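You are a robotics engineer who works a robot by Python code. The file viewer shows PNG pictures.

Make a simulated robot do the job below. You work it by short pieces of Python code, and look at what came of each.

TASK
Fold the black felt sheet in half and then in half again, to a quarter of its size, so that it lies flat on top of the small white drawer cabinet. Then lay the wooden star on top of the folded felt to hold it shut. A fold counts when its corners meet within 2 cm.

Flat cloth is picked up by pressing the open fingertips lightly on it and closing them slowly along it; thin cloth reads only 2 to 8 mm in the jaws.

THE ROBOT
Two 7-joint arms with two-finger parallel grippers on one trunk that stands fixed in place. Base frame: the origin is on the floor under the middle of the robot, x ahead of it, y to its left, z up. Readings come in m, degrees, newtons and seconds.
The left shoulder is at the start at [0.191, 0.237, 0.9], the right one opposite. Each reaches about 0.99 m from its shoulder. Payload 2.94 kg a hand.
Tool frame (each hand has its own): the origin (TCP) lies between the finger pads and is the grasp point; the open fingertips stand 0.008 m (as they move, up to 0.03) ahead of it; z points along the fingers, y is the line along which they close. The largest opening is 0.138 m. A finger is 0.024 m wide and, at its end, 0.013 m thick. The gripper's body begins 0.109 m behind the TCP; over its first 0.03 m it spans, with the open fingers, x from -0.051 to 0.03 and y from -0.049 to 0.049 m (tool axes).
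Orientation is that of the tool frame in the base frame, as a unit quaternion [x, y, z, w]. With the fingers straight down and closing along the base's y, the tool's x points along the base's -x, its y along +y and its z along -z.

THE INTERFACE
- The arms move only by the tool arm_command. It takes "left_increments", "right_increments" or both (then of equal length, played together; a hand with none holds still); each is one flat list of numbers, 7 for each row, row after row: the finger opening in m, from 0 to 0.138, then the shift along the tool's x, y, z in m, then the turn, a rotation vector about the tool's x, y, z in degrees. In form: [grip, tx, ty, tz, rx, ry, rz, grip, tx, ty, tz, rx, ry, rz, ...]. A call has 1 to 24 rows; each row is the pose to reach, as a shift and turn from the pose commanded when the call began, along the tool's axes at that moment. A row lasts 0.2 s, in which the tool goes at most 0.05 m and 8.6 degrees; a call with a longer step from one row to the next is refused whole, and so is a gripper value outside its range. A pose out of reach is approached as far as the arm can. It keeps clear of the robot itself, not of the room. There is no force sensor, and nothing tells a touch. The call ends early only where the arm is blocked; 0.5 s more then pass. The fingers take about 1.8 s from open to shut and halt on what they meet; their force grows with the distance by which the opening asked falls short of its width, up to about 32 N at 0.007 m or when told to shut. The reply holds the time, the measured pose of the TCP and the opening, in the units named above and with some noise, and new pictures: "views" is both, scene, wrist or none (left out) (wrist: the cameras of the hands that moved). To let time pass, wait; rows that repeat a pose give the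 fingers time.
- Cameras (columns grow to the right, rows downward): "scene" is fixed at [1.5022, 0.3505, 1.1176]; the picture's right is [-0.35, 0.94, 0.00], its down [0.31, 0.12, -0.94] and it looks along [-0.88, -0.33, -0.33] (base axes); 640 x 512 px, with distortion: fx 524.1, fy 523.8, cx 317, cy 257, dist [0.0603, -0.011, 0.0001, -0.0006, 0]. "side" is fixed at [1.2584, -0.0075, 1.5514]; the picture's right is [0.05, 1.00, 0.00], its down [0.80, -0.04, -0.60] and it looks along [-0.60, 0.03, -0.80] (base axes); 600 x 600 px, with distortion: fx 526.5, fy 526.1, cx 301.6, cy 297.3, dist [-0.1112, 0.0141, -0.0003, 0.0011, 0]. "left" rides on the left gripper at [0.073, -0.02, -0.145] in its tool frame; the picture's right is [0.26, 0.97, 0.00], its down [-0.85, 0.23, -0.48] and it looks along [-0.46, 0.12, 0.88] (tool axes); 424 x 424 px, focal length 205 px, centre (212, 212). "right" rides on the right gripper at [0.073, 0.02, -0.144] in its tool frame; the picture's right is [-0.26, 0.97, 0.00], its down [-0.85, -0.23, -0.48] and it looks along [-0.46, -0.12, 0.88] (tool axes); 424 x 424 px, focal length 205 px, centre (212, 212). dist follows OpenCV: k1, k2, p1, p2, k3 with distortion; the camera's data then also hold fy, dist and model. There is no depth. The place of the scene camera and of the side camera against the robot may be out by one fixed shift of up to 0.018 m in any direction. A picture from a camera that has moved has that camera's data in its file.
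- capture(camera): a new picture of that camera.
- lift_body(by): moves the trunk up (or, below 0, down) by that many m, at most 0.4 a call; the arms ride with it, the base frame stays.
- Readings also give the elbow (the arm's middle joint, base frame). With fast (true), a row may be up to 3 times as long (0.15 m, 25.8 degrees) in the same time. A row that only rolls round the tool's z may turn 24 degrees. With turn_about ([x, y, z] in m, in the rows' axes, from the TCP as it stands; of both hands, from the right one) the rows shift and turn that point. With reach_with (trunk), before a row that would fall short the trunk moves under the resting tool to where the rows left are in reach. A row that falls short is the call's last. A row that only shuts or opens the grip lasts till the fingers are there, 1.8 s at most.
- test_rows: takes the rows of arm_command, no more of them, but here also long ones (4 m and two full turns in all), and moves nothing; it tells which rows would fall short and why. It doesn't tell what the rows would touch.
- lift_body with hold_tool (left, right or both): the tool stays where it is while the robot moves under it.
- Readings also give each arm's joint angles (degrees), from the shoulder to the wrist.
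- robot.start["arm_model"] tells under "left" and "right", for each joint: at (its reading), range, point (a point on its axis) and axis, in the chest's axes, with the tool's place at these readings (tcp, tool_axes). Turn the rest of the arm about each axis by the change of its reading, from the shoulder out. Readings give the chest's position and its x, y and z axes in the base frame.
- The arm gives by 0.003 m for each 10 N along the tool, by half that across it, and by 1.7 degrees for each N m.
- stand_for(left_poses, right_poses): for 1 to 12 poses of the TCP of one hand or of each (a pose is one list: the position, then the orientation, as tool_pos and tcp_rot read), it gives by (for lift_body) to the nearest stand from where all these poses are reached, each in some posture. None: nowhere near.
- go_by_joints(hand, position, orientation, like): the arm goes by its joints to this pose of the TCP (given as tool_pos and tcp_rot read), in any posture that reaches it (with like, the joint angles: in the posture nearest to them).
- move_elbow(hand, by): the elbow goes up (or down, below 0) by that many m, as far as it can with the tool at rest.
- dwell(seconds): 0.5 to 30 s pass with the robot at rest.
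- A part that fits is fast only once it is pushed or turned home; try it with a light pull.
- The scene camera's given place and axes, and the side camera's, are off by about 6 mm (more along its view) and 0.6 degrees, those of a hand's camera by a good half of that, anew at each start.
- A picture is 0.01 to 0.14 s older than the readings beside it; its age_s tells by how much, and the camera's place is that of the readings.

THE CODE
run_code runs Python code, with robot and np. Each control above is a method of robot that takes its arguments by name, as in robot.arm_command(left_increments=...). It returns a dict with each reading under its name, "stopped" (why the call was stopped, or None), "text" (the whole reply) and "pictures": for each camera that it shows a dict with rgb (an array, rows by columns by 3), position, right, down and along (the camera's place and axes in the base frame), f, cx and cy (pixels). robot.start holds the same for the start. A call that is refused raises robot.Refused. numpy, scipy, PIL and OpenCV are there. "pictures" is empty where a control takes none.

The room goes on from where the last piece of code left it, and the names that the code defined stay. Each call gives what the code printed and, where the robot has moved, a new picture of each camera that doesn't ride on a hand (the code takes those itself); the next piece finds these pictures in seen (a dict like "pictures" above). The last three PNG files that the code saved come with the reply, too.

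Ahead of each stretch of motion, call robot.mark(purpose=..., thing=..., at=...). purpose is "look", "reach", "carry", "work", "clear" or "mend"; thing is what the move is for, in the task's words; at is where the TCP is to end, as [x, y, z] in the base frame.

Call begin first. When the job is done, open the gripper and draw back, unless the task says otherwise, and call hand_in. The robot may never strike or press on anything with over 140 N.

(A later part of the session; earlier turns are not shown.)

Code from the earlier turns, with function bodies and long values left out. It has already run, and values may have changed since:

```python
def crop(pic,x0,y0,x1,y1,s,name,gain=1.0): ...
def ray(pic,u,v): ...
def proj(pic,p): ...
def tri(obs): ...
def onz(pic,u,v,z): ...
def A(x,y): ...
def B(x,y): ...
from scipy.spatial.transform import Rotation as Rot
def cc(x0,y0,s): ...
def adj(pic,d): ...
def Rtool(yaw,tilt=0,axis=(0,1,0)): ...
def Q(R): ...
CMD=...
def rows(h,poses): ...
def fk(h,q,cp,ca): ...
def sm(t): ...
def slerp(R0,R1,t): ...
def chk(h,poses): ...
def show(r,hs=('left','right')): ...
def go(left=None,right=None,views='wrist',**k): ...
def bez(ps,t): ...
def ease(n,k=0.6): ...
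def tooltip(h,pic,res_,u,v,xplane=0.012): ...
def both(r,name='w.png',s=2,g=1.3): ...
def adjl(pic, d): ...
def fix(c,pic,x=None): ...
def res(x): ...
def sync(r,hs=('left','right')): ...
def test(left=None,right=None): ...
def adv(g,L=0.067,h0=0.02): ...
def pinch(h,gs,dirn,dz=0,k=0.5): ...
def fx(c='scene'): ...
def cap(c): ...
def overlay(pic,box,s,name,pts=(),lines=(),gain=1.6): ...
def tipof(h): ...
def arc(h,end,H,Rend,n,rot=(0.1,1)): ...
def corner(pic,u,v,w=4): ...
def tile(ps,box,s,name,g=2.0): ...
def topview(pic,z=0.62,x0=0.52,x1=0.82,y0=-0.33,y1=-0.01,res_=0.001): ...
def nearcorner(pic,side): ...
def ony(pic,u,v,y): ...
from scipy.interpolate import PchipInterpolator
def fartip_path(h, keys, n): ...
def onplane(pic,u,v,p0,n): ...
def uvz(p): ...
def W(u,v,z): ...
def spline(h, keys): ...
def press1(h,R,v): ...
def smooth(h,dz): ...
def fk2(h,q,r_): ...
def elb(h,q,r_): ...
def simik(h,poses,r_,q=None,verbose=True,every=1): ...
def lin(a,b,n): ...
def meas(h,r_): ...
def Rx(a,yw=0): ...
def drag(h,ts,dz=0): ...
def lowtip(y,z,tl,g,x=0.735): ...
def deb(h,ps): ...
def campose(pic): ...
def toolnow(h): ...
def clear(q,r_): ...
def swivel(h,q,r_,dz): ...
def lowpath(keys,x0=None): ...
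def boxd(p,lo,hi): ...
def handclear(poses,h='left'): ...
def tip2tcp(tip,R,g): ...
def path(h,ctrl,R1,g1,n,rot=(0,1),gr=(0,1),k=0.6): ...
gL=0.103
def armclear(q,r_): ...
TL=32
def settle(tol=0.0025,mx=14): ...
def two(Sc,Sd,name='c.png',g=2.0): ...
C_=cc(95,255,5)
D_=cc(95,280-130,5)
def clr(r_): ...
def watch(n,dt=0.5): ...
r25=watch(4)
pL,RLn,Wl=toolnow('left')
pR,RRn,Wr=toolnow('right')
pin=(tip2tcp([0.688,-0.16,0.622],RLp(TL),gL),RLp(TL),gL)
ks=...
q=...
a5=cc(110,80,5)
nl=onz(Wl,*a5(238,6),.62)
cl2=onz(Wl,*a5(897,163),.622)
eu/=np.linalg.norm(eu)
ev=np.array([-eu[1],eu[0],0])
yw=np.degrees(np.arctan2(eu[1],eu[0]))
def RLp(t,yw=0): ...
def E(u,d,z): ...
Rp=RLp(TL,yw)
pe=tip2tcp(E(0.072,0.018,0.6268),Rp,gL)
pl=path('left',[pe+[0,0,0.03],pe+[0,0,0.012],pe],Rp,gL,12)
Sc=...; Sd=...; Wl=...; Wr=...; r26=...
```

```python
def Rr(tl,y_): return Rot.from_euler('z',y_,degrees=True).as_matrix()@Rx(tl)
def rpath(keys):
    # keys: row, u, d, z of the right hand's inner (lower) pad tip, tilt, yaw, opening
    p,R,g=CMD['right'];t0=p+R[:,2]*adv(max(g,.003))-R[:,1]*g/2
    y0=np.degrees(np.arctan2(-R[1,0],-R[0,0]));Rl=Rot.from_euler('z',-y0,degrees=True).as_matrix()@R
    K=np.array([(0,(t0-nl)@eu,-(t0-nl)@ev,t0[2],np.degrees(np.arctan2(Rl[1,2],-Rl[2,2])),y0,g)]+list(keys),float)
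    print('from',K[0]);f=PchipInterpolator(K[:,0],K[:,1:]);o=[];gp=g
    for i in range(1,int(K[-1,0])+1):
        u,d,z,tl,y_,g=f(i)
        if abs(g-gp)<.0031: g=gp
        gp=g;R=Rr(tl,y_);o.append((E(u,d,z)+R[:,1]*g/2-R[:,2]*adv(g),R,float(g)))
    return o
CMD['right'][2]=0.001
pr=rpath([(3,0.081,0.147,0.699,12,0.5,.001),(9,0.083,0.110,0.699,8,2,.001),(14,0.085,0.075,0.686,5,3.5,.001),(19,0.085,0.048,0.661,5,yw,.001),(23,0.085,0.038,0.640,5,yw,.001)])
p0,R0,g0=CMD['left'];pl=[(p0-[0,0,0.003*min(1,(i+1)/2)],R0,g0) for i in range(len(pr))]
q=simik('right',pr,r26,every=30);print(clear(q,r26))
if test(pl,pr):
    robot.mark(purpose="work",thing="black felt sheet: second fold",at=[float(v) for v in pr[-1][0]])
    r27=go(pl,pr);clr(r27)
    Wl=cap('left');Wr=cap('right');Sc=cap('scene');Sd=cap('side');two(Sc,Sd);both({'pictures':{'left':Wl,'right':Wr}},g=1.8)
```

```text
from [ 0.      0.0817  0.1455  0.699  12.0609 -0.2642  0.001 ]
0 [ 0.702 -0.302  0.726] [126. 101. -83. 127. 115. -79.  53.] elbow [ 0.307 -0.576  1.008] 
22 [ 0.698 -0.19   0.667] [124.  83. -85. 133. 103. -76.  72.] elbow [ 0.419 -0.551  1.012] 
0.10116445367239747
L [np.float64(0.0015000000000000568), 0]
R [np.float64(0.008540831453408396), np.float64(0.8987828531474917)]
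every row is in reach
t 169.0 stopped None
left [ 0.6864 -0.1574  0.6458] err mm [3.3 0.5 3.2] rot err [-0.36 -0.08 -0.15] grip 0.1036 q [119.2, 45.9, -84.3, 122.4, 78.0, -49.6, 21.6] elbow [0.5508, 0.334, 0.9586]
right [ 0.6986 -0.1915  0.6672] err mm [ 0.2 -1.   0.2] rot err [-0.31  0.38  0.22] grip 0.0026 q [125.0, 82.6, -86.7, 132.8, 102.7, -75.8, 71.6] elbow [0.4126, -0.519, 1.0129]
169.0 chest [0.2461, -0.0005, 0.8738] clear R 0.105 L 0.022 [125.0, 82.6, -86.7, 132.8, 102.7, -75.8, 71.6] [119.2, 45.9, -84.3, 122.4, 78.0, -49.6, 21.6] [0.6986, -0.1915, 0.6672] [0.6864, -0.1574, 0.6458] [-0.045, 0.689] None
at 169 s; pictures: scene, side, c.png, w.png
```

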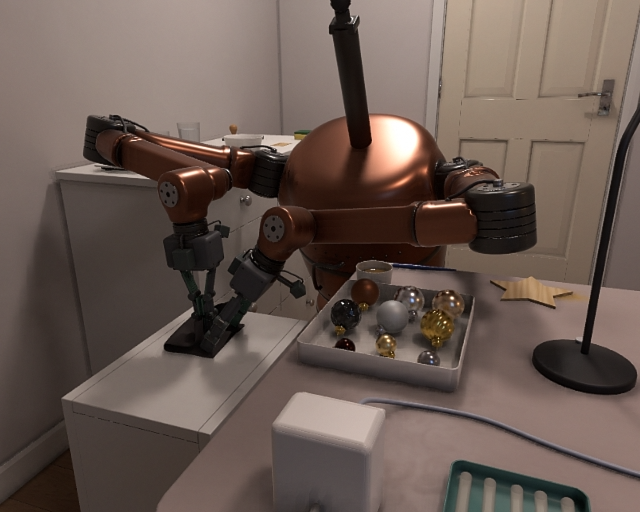

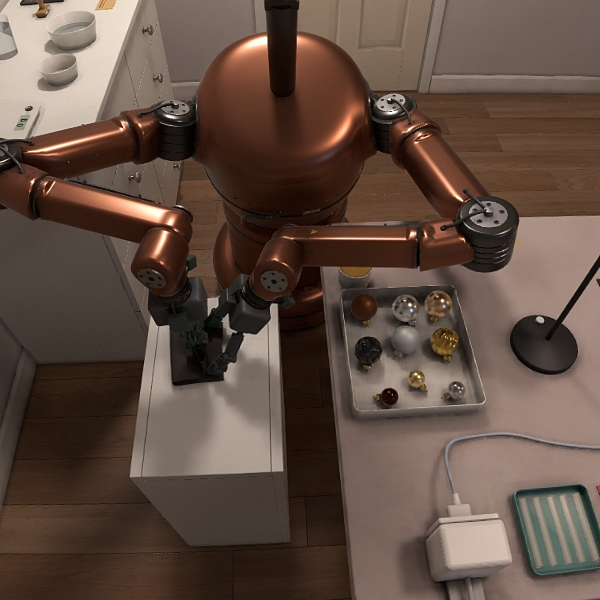

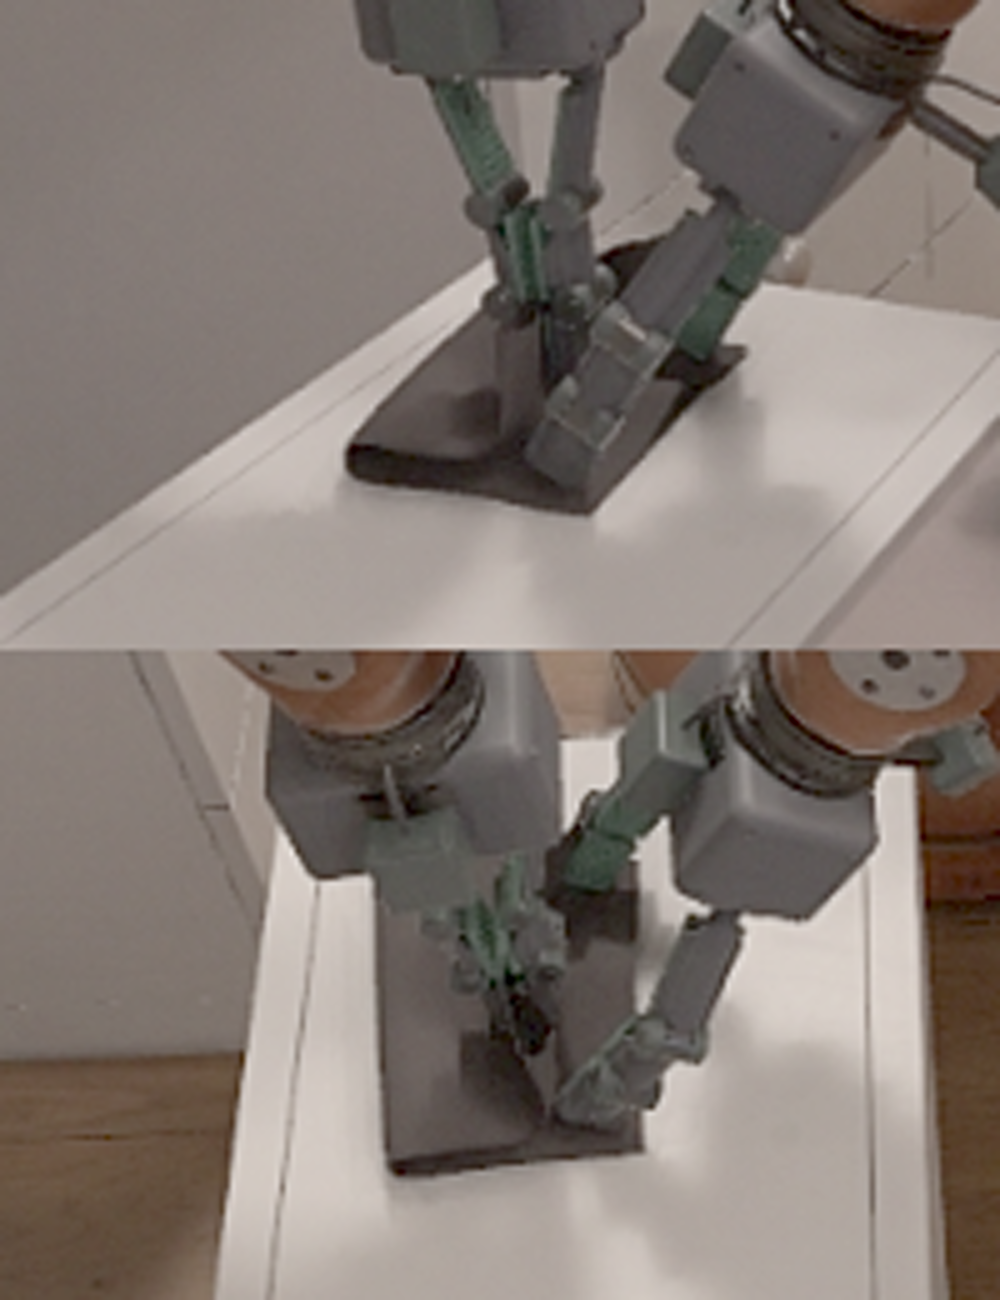

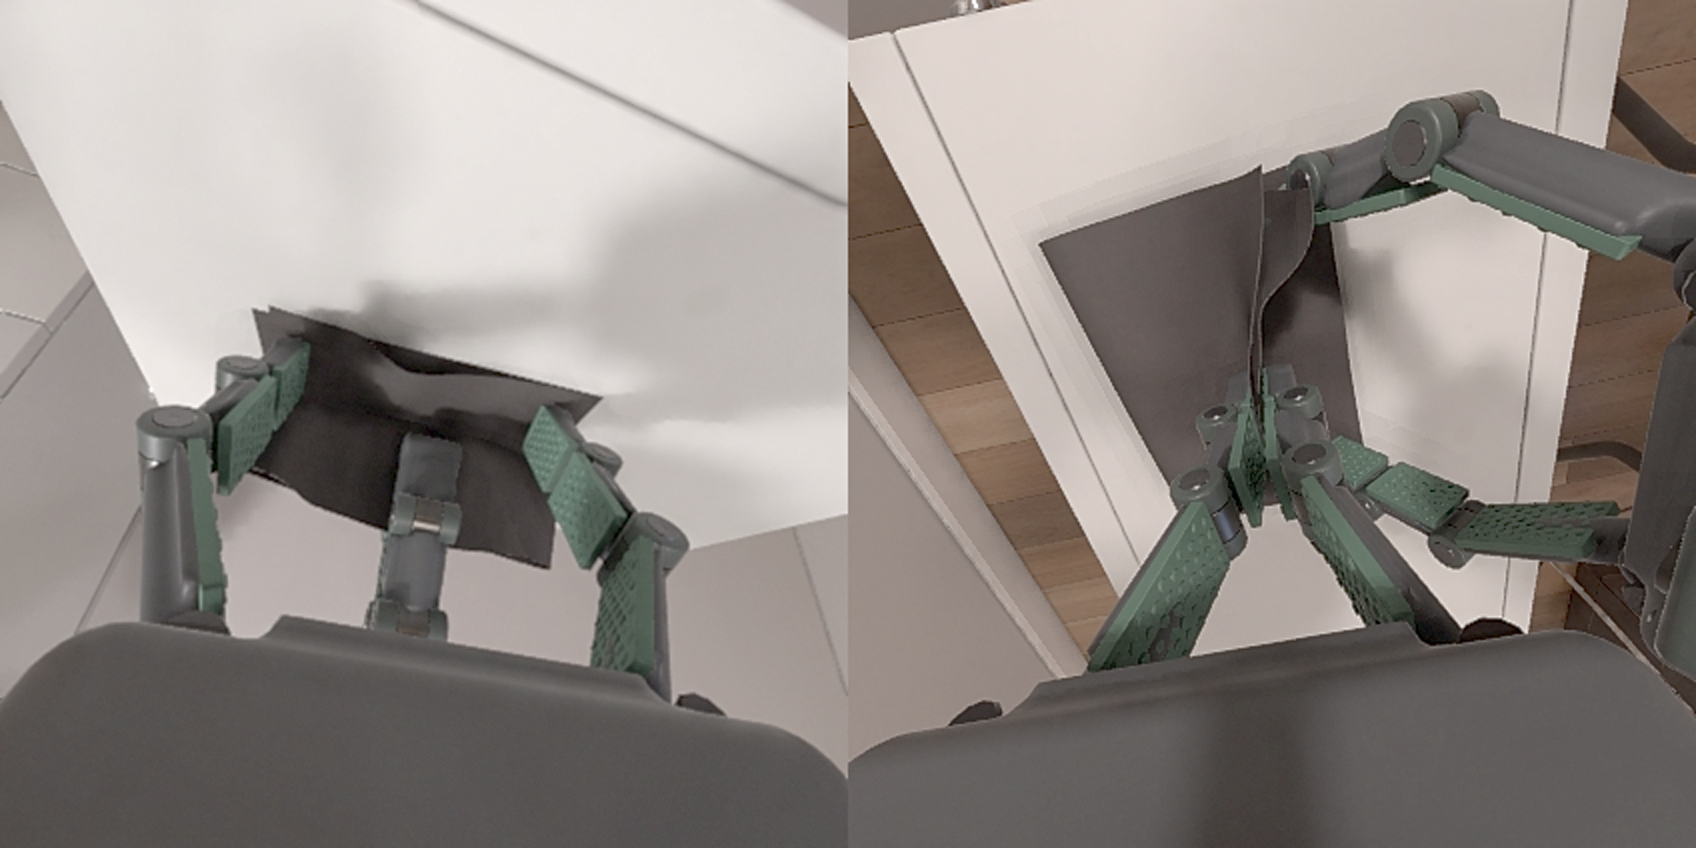

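```python
def ud(p): return np.round([(p-nl)@eu,-(p-nl)@ev,p[2]],4)
print('loop near',[ud(onz(Wr,95.3,121.5,z)) for z in(.625,.63,.635)])
p,e=tri([(Sc,*C_(345,460)),(Sd,*D_(388,1168))]);print('loop far',ud(p),e)
print('lower corners',ud(onz(Wl,126,153.5,.62)),ud(onz(Wl,301.5,198,.621)),ud(onz(Sd,*D_(643,1152),.621)))
p,e=tri([(Wl,275.5,284.5),(Sc,*C_(497,330))]);print('upper far corner',ud(p),e)
print('loop line',[ud(onz(Wr,*p,.63)) for p in[(110,150),(135,200),(157,237)]])
crop(Wr,80,60,280,270,5,'a.png',2.2)
crop(Wl,100,130,320,300,5,'b.png',2.4)
```

```text
loop near [array([0.0016, 0.1079, 0.625 ]), array([0.0019, 0.1058, 0.63  ]), array([0.0022, 0.1036, 0.635 ])]
loop far [0.1498 0.0972 0.6298] [np.float64(7.937007212894566e-05), np.float64(7.937007212896936e-05)]
lower corners [ 0.0028 -0.0015  0.62  ] [ 0.1506 -0.004   0.621 ] [ 0.1501 -0.0033  0.621 ]
upper far corner [0.1432 0.0308 0.6892] [np.float64(0.0009008611463956189), np.float64(0.0009008611463955713)]
loop line [array([0.0246, 0.1051, 0.63  ]), array([0.0721, 0.1045, 0.63  ]), array([0.1168, 0.1006, 0.63  ])]
at 169 s; pictures: a.png, b.png
```

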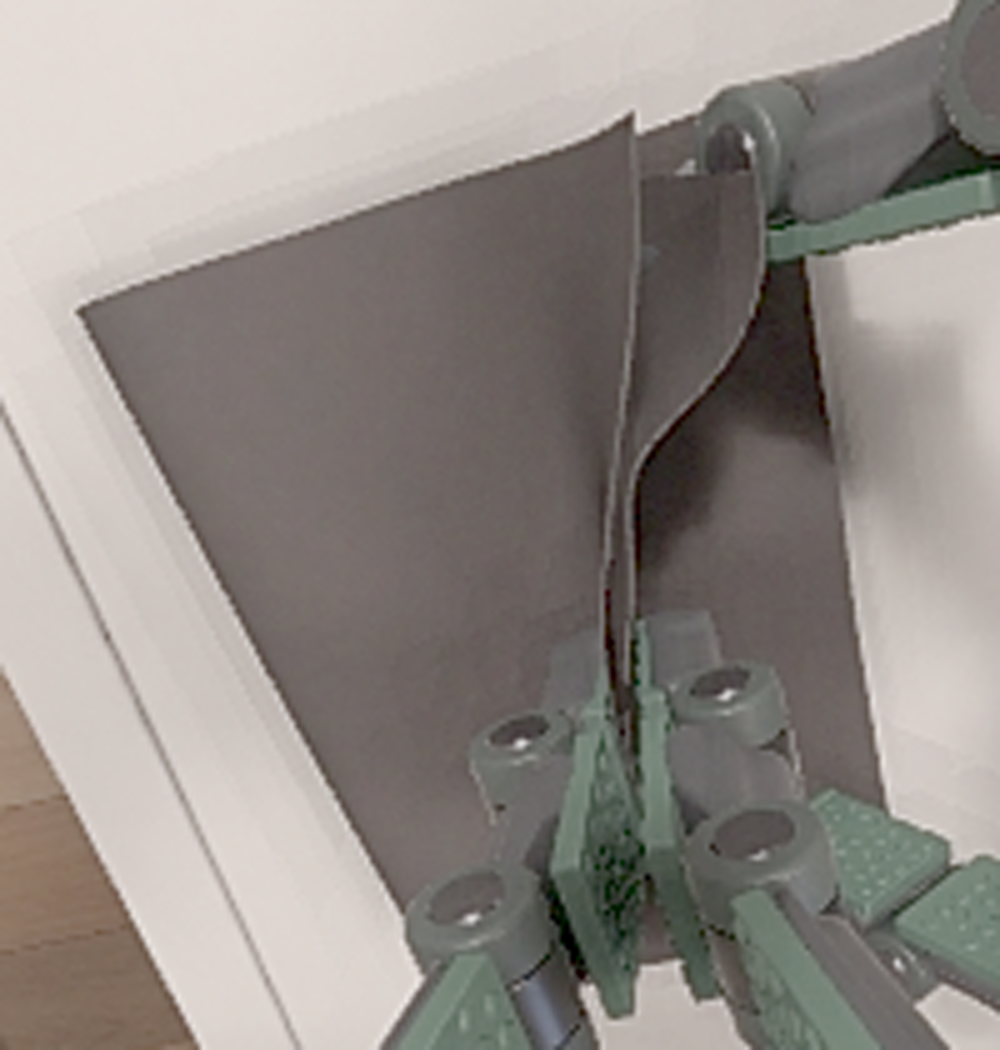

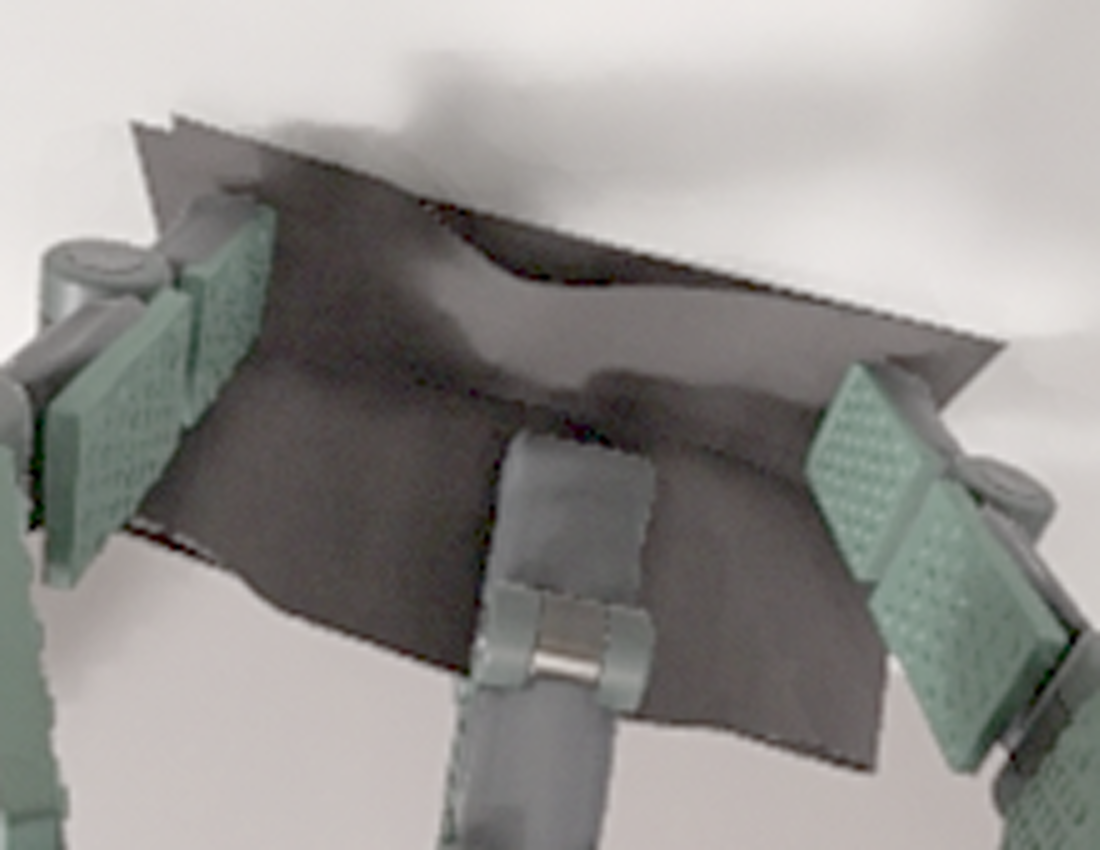

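```python
pr=rpath([(4,0.088,0.047,0.636,5,0.5,.001),(6,0.088,0.047,0.632,8,0.5,.014),(9,0.088,0.047,0.628,17,0.5,.042),(11,0.088,0.047,0.6262,20,0.5,.056),(20,0.088,0.047,0.6262,20,0.5,.056)])
p0,R0,g0=CMD['left']
off=[np.zeros(3)]*11+[PchipInterpolator([0,2,5,9],[[0,0,0],[0,0.002,0.0055],[-0.004,0.028,0.018],[-0.004,0.046,0.040]])(i) for i in range(1,10)]
pl=[(p0+o,R0,g0) for o in off]
print(handclear(pl))
q=simik('right',pr,r27,every=30);print(clear(q,r27));q=simik('left',pl[10:],r27,verbose=False);print(armclear(q,r27))
ok=test(pl,pr)
```

```text
from [0.     0.085  0.038  0.6397 5.     4.0482 0.001 ]
0.017530925158023312
0 [ 0.7   -0.194  0.666] [125.  83. -87. 133. 102. -75.  73.] elbow [ 0.409 -0.52   1.013] 
19 [ 0.702 -0.181  0.664] [120.  90. -85. 133. 108. -62.  65.] elbow [ 0.378 -0.533  1.007] 
0.08572812578101921
0.05355411235976403
L [np.float64(0.011766367153772413), 0]
R [np.float64(0.00375094494923277), np.float64(3.463768115942029)]
every row is in reach
at 169 s; pictures: scene, side
```

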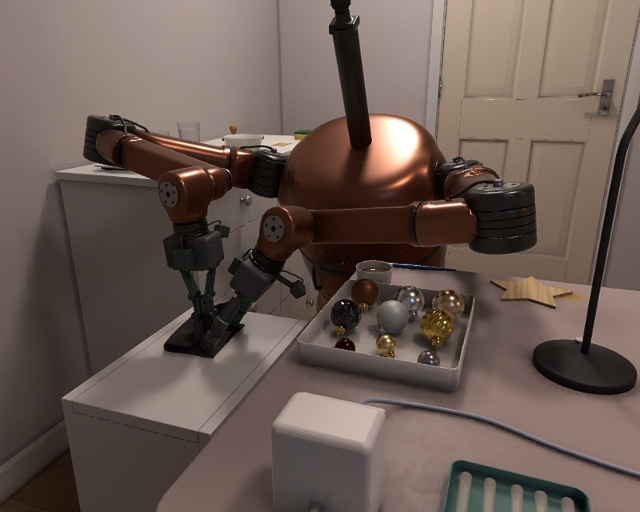

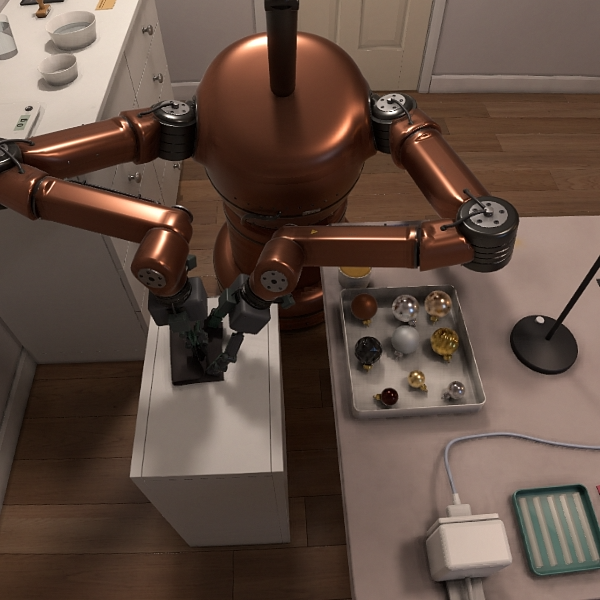

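```python
t0=p0+R0[:,2]*adv(g0);pl=[]
for i,o in enumerate(off):
    R=slerp(R0,RLp(26,yw),float(np.clip((i-12)/7,0,1)));pl.append((tip2tcp(t0+o,R,g0),R,g0))
print(handclear(pl))
if test(pl,pr):
    robot.mark(purpose="work",thing="black felt sheet: let the edge down on the stack",at=[float(v) for v in pr[-1][0]])
    r28=go(pl,pr);clr(r28)
    Wl=cap('left');Wr=cap('right');Sc=cap('scene');Sd=cap('side');two(Sc,Sd);both({'pictures':{'left':Wl,'right':Wr}},g=1.8)
```

```text
0.0302530951263678
L [np.float64(0.011566338697776938), np.float64(0.8571428571428595)]
R [np.float64(0.00375094494923277), np.float64(3.463768115942029)]
every row is in reach
t 174.4 stopped None
left [ 0.6779 -0.114   0.684 ] err mm [-1.3 -0.1  0.3] rot err [-0.19  0.12  0.08] grip 0.103 q [125.3, 51.0, -82.2, 126.0, 89.0, -56.3, 19.2] elbow [0.5345, 0.3553, 1.0002]
right [ 0.7014 -0.1824  0.6652] err mm [-0.4 -1.2  1.7] rot err [-0.55  0.33  0.26] grip 0.0561 q [120.0, 89.8, -84.3, 132.6, 108.1, -62.6, 65.3] elbow [0.3778, -0.5468, 0.9957]
174.4 chest [0.2478, -0.0001, 0.8738] clear R 0.086 L 0.071 [120.0, 89.8, -84.3, 132.6, 108.1, -62.6, 65.3] [125.3, 51.0, -82.2, 126.0, 89.0, -56.3, 19.2] [0.7014, -0.1824, 0.6652] [0.6779, -0.114, 0.684] [-0.045, 0.689] None
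at 174 s; pictures: scene, side, c.png, w.png
```

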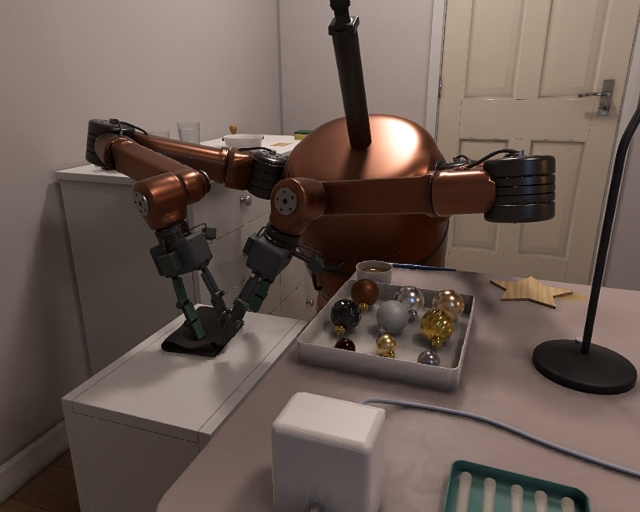

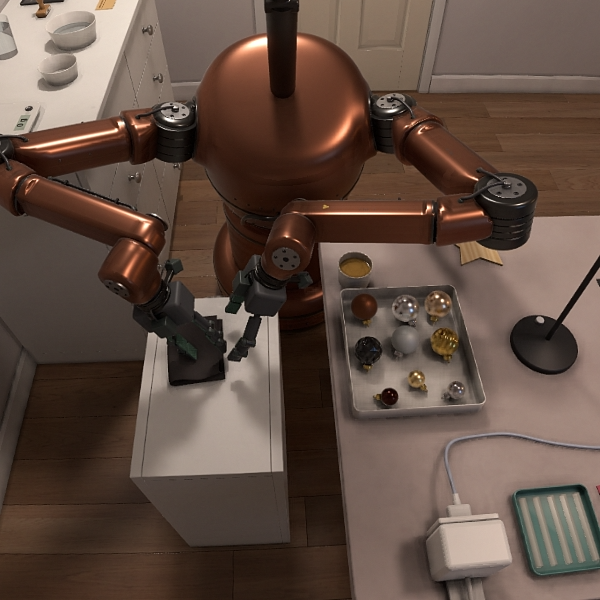

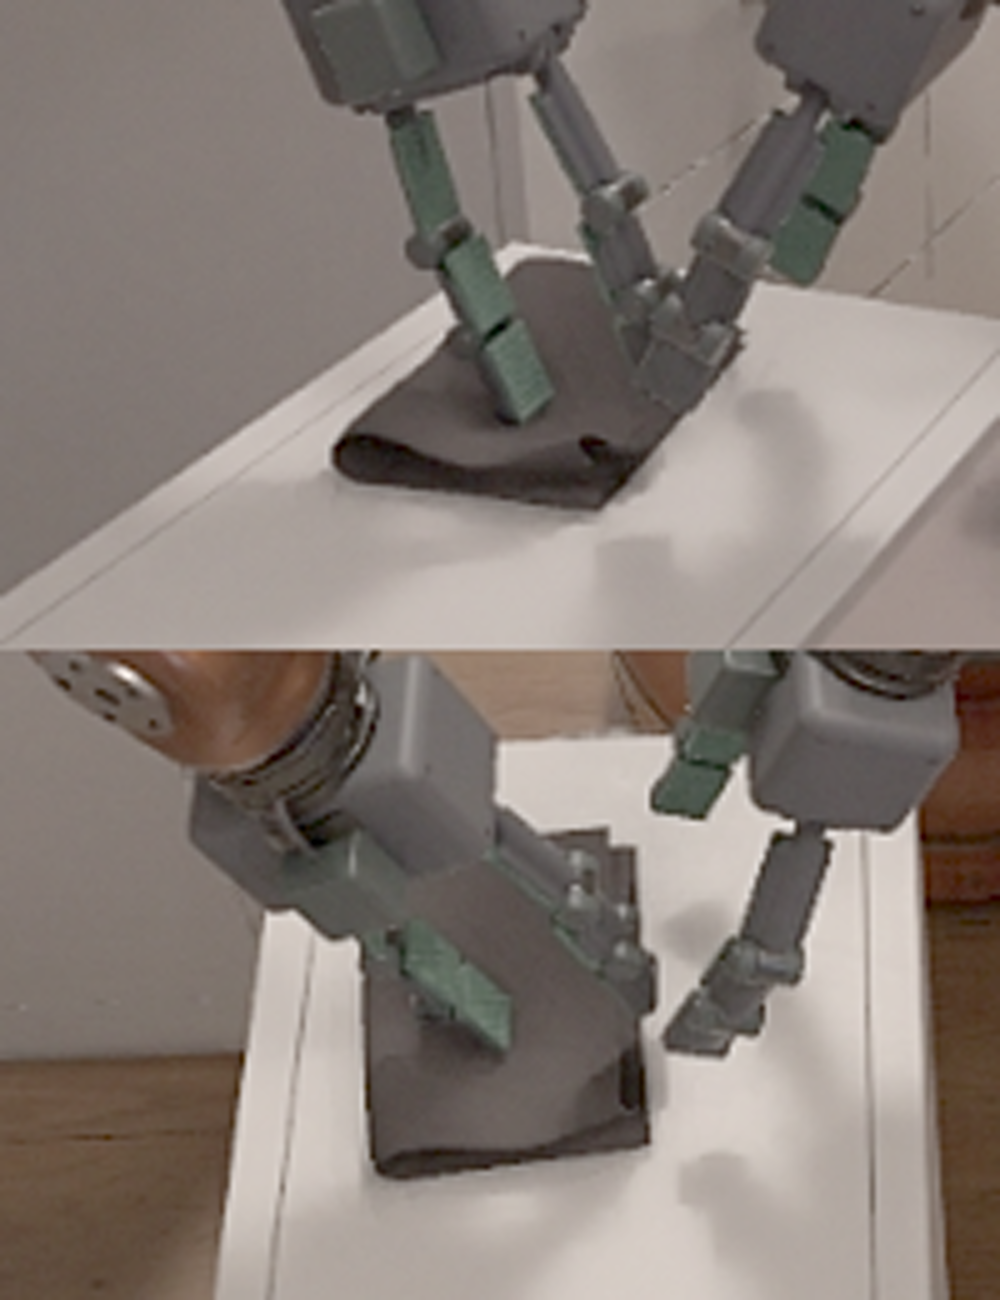

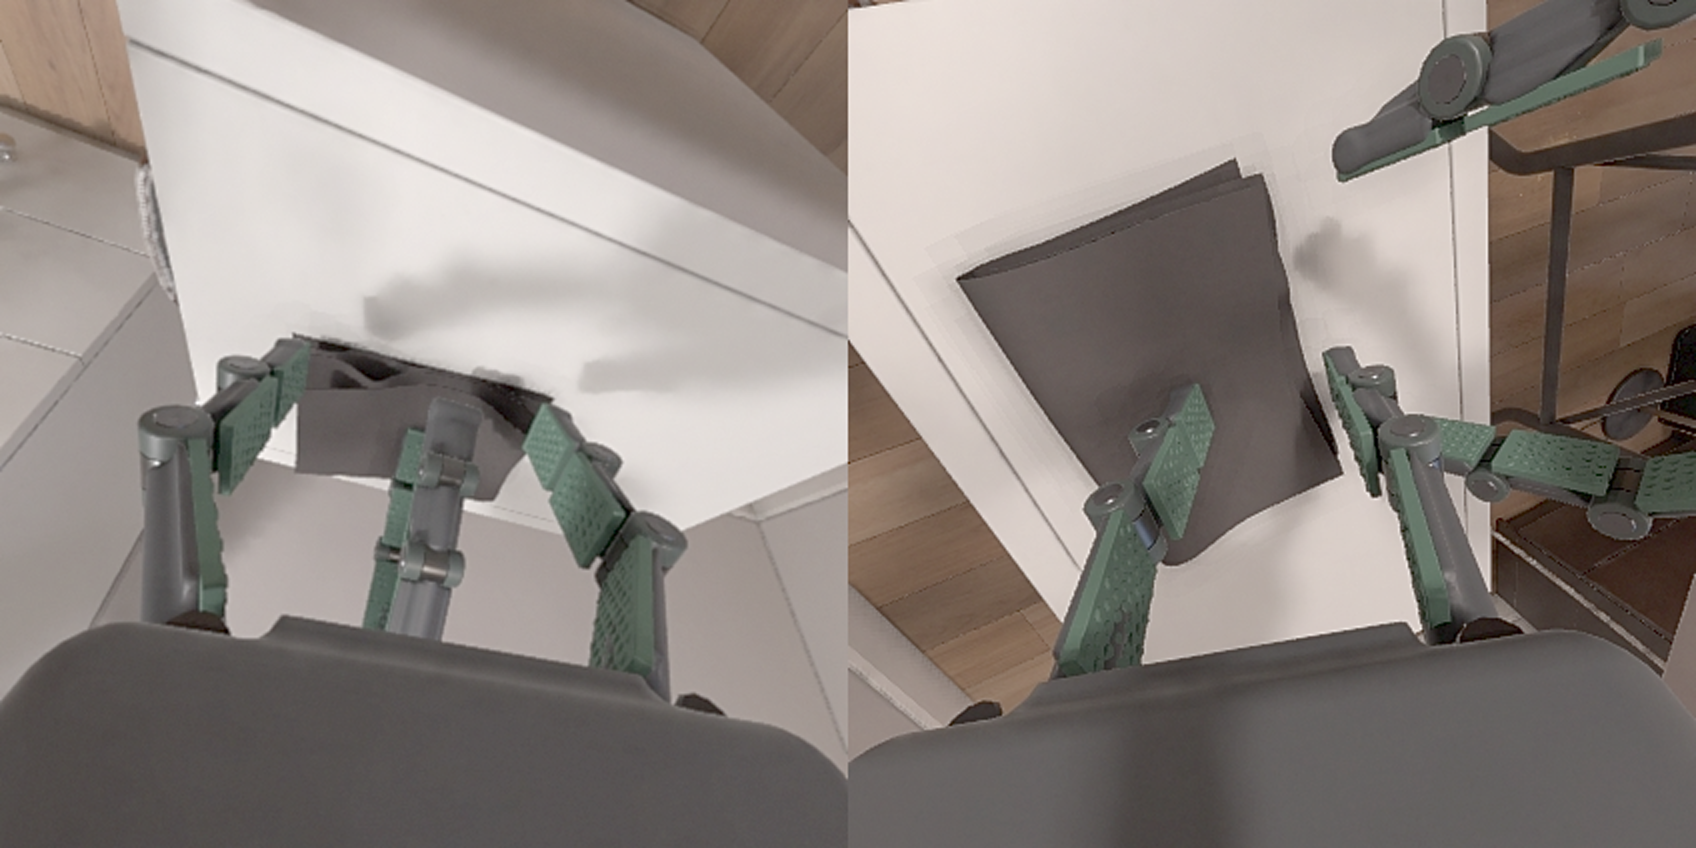

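```python
crop(Wl,130,150,290,260,7,'a.png',2.6)
crop(Wr,40,60,260,295,5,'b.png',2.4)
crop(Sc,150,295,255,365,10,'c.png',2.4)
```

```text
at 174 s; pictures: a.png, b.png, c.png
```

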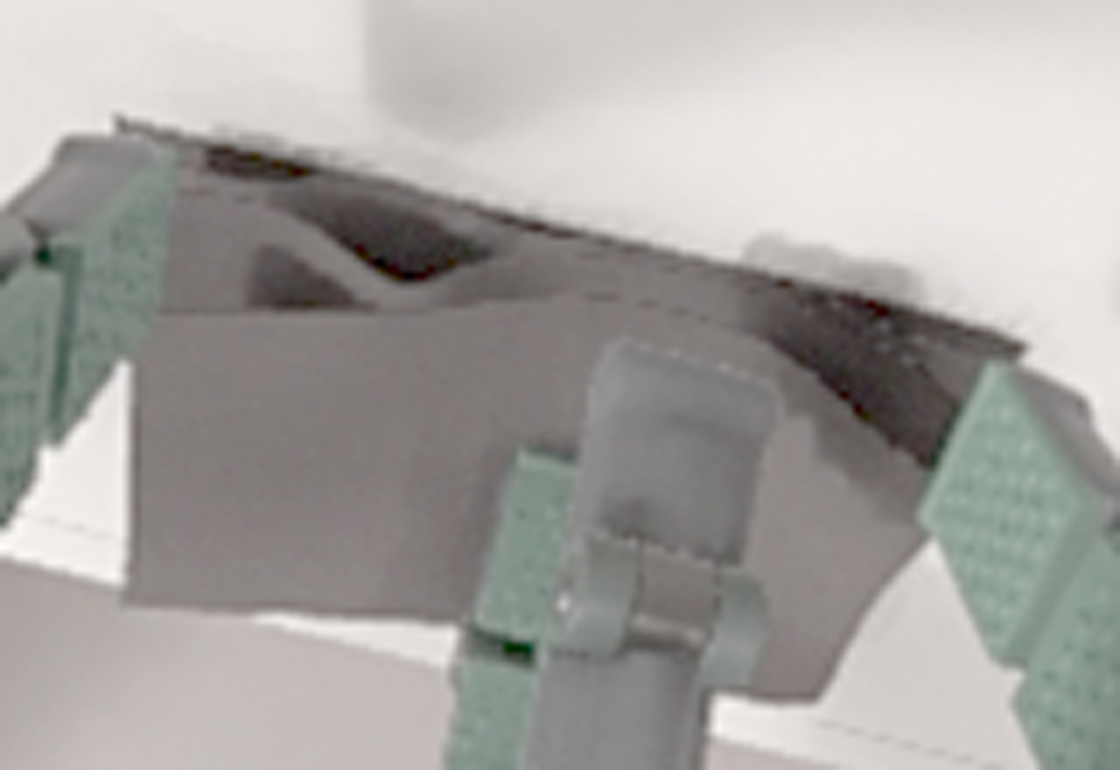

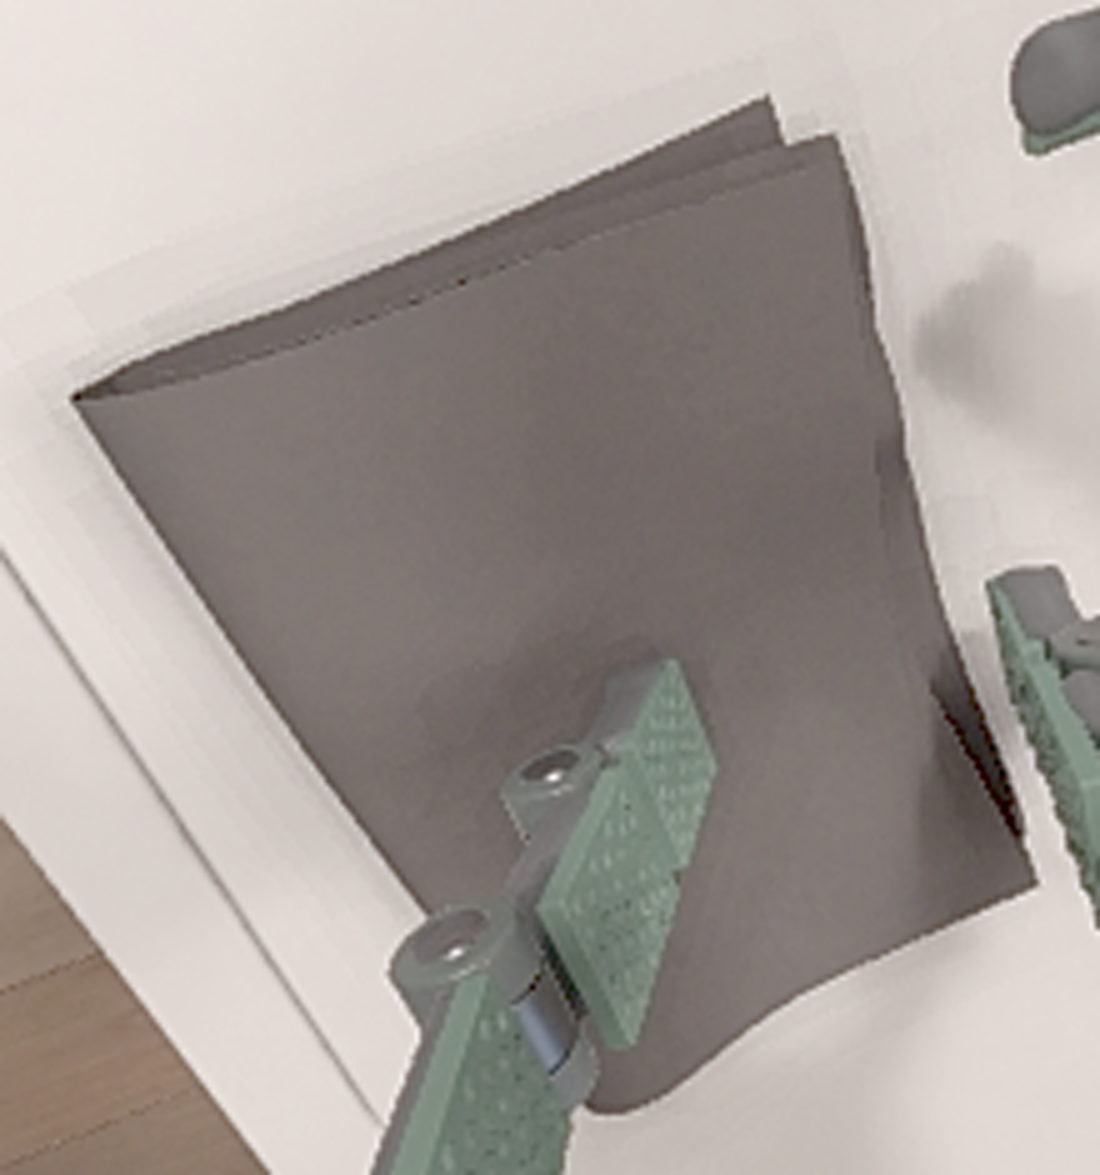

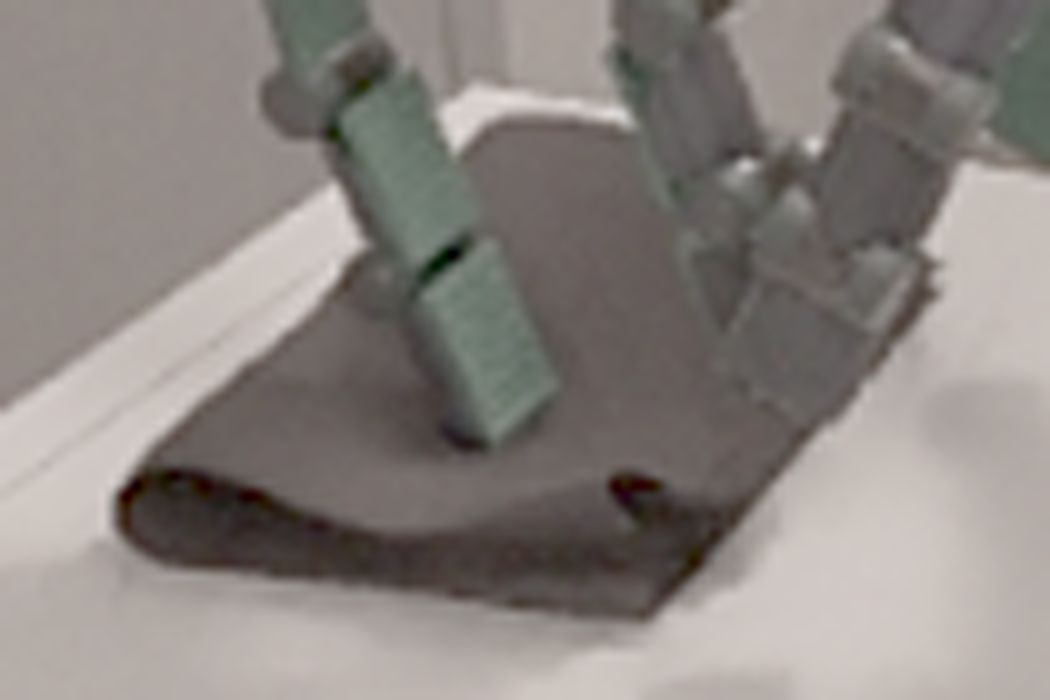

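```python
a7=cc(130,150,7);b5=cc(40,60,5);c10=cc(150,295,10)
p,e=tri([(Wl,*a7(117,117)),(Wr,*b5(768,95))]);print('B low',ud(p),e)
print('T low',[ud(onz(Wr,*b5(835,135),z)) for z in(.63,.635,.64)])
print('B up',[ud(onz(Wr,*b5(832,160),z)) for z in(.64,.645,.65,.655)])
print('B up left cam',[ud(onz(Wl,*a7(133,312),z)) for z in(.64,.645,.65,.655)])
p,e=tri([(Wl,*a7(133,312)),(Wr,*b5(832,160)),(Sd,*D_(607,828))]);print('B up',ud(p),e)
print('far low',ud(onz(Wl,*a7(1023,347),.621)),ud(onz(Sc,*c10(652,618),.62)),ud(onz(Sd,*D_(650,1143),.62)))
p,e=tri([(Wr,*b5(1037,885)),(Sc,*c10(612,480))]);print('far up',ud(p),e)
p,e=tri([(Sc,*c10(114,510)),(Sd,*D_(372,1163))]);print('loop far',ud(p),e)
print('loop near',[ud(onz(Wr,*b5(72,398),z)) for z in(.63,.635,.64)])
p,e=tri([(Wl,*a7(125,603)),(Sc,*c10(520,115))]);print('loop near top',ud(p),e)
```

```text
B low [ 0.0006 -0.0016  0.6214] [np.float64(0.0012726712086168284), np.float64(0.0012726712086168744)]
T low [array([ 0.0081, -0.0077,  0.63  ]), array([ 0.0083, -0.006 ,  0.635 ]), array([ 0.0085, -0.0042,  0.64  ])]
B up [array([ 0.0114, -0.0026,  0.64  ]), array([ 0.0116, -0.0009,  0.645 ]), array([0.0117, 0.0008, 0.65  ]), array([0.0118, 0.0025, 0.655 ])]
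B up left cam [array([0.0097, 0.0208, 0.64  ]), array([0.0112, 0.0142, 0.645 ]), array([0.0127, 0.0075, 0.65  ]), array([0.0142, 0.0009, 0.655 ])]
B up [0.0129 0.0023 0.6538] [np.float64(0.0010136088271137818), np.float64(0.001070229996181049), np.float64(0.0001439308824805763)]
far low [ 0.1509 -0.0027  0.621 ] [ 0.1423 -0.0058  0.62  ] [ 0.1458 -0.0062  0.62  ]
far up [0.1434 0.0012 0.6487] [np.float64(0.0013284617329245903), np.float64(0.0013284617329246049)]
loop far [0.1473 0.1039 0.6299] [np.float64(0.0004134902722246079), np.float64(0.0004134902722247944)]
loop near [array([0.0061, 0.1099, 0.63  ]), array([0.0064, 0.1084, 0.635 ]), array([0.0067, 0.1068, 0.64  ])]
loop near top [0.0128 0.0882 0.656 ] [np.float64(0.00046732782677586274), np.float64(0.00046732782677576446)]
at 174 s; pictures: none, as the robot has not moved
```

```python
sync(r28,['left'])
pl=spline('left',[(3,E(0.075,0.000,0.676),RLp(30,yw),gL),(5,E(0.077,0.021,0.668),RLp(32,yw),gL),(8,E(0.074,0.019,0.640),RLp(32,yw),gL),(10,E(0.073,0.018,0.6275),RLp(32,yw),gL),(24,E(0.073,0.018,0.6275),RLp(32,yw),gL)])
p0,R0,g0=CMD['right'];t0=p0+R0[:,2]*adv(g0);Rc=Rtool(90+yw-1)
pr=spline('right',[(9,t0,R0,g0),(12,t0+[0,-0.012,0.034],slerp(R0,Rc,0.06),g0),(15,E(0.082,0.068,0.682),slerp(R0,Rc,0.28),0.066),(24,E(0.075,0.094,0.674),Rc,0.08)])
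q=simik('right',pr,r28,every=30);print(clear(q,r28),handclear(pl))
if test(pl,pr):
    robot.mark(purpose="work",thing="black felt sheet: hold the corners and crease the second fold",at=[float(v) for v in tip2tcp(E(0.075,0.10,0.623),Rc,0.08)])
    r29=go(pl,pr);clr(r29)
    Wl=cap('left');Wr=cap('right');Sc=cap('scene');Sd=cap('side');two(Sc,Sd);both({'pictures':{'left':Wl,'right':Wr}},g=1.8)
```

```text
0 [ 0.702 -0.181  0.664] [120.  90. -84. 133. 108. -62.  65.] elbow [ 0.377 -0.547  0.995] 
23 [ 0.692 -0.245  0.701] [123.  89. -79. 134. 105. -85. -21.] elbow [ 0.38  -0.548  0.991] 
0.09155090791262378 0.045593519639124815
L [np.float64(0.013031709483759249), np.float64(1.2746117206816046)]
R [np.float64(0.015691082866449182), np.float64(7.536156988001932)]
every row is in reach
t 179.7 stopped None
left [ 0.6868 -0.1582  0.6475] err mm [ 2.7 -0.4  1.2] rot err [-0.2   0.04 -0.35] grip 0.1032 q [119.8, 45.8, -85.0, 122.1, 78.8, -49.0, 21.2] elbow [0.5482, 0.3329, 0.9664]
right [ 0.6914 -0.2468  0.7018] err mm [-0.9 -1.6  0.5] rot err [-0.5   0.47  0.03] grip 0.0773 q [120.4, 88.1, -77.0, 133.2, 105.0, -86.4, -21.2] elbow [0.3836, -0.543, 1.0088]
179.7 chest [0.2441, 0.0005, 0.8764] clear R 0.092 L 0.026 [120.4, 88.1, -77.0, 133.2, 105.0, -86.4, -21.2] [119.8, 45.8, -85.0, 122.1, 78.8, -49.0, 21.2] [0.6914, -0.2468, 0.7018] [0.6868, -0.1582, 0.6475] [-0.045, 0.689] None
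at 180 s; pictures: scene, side, c.png, w.png
```

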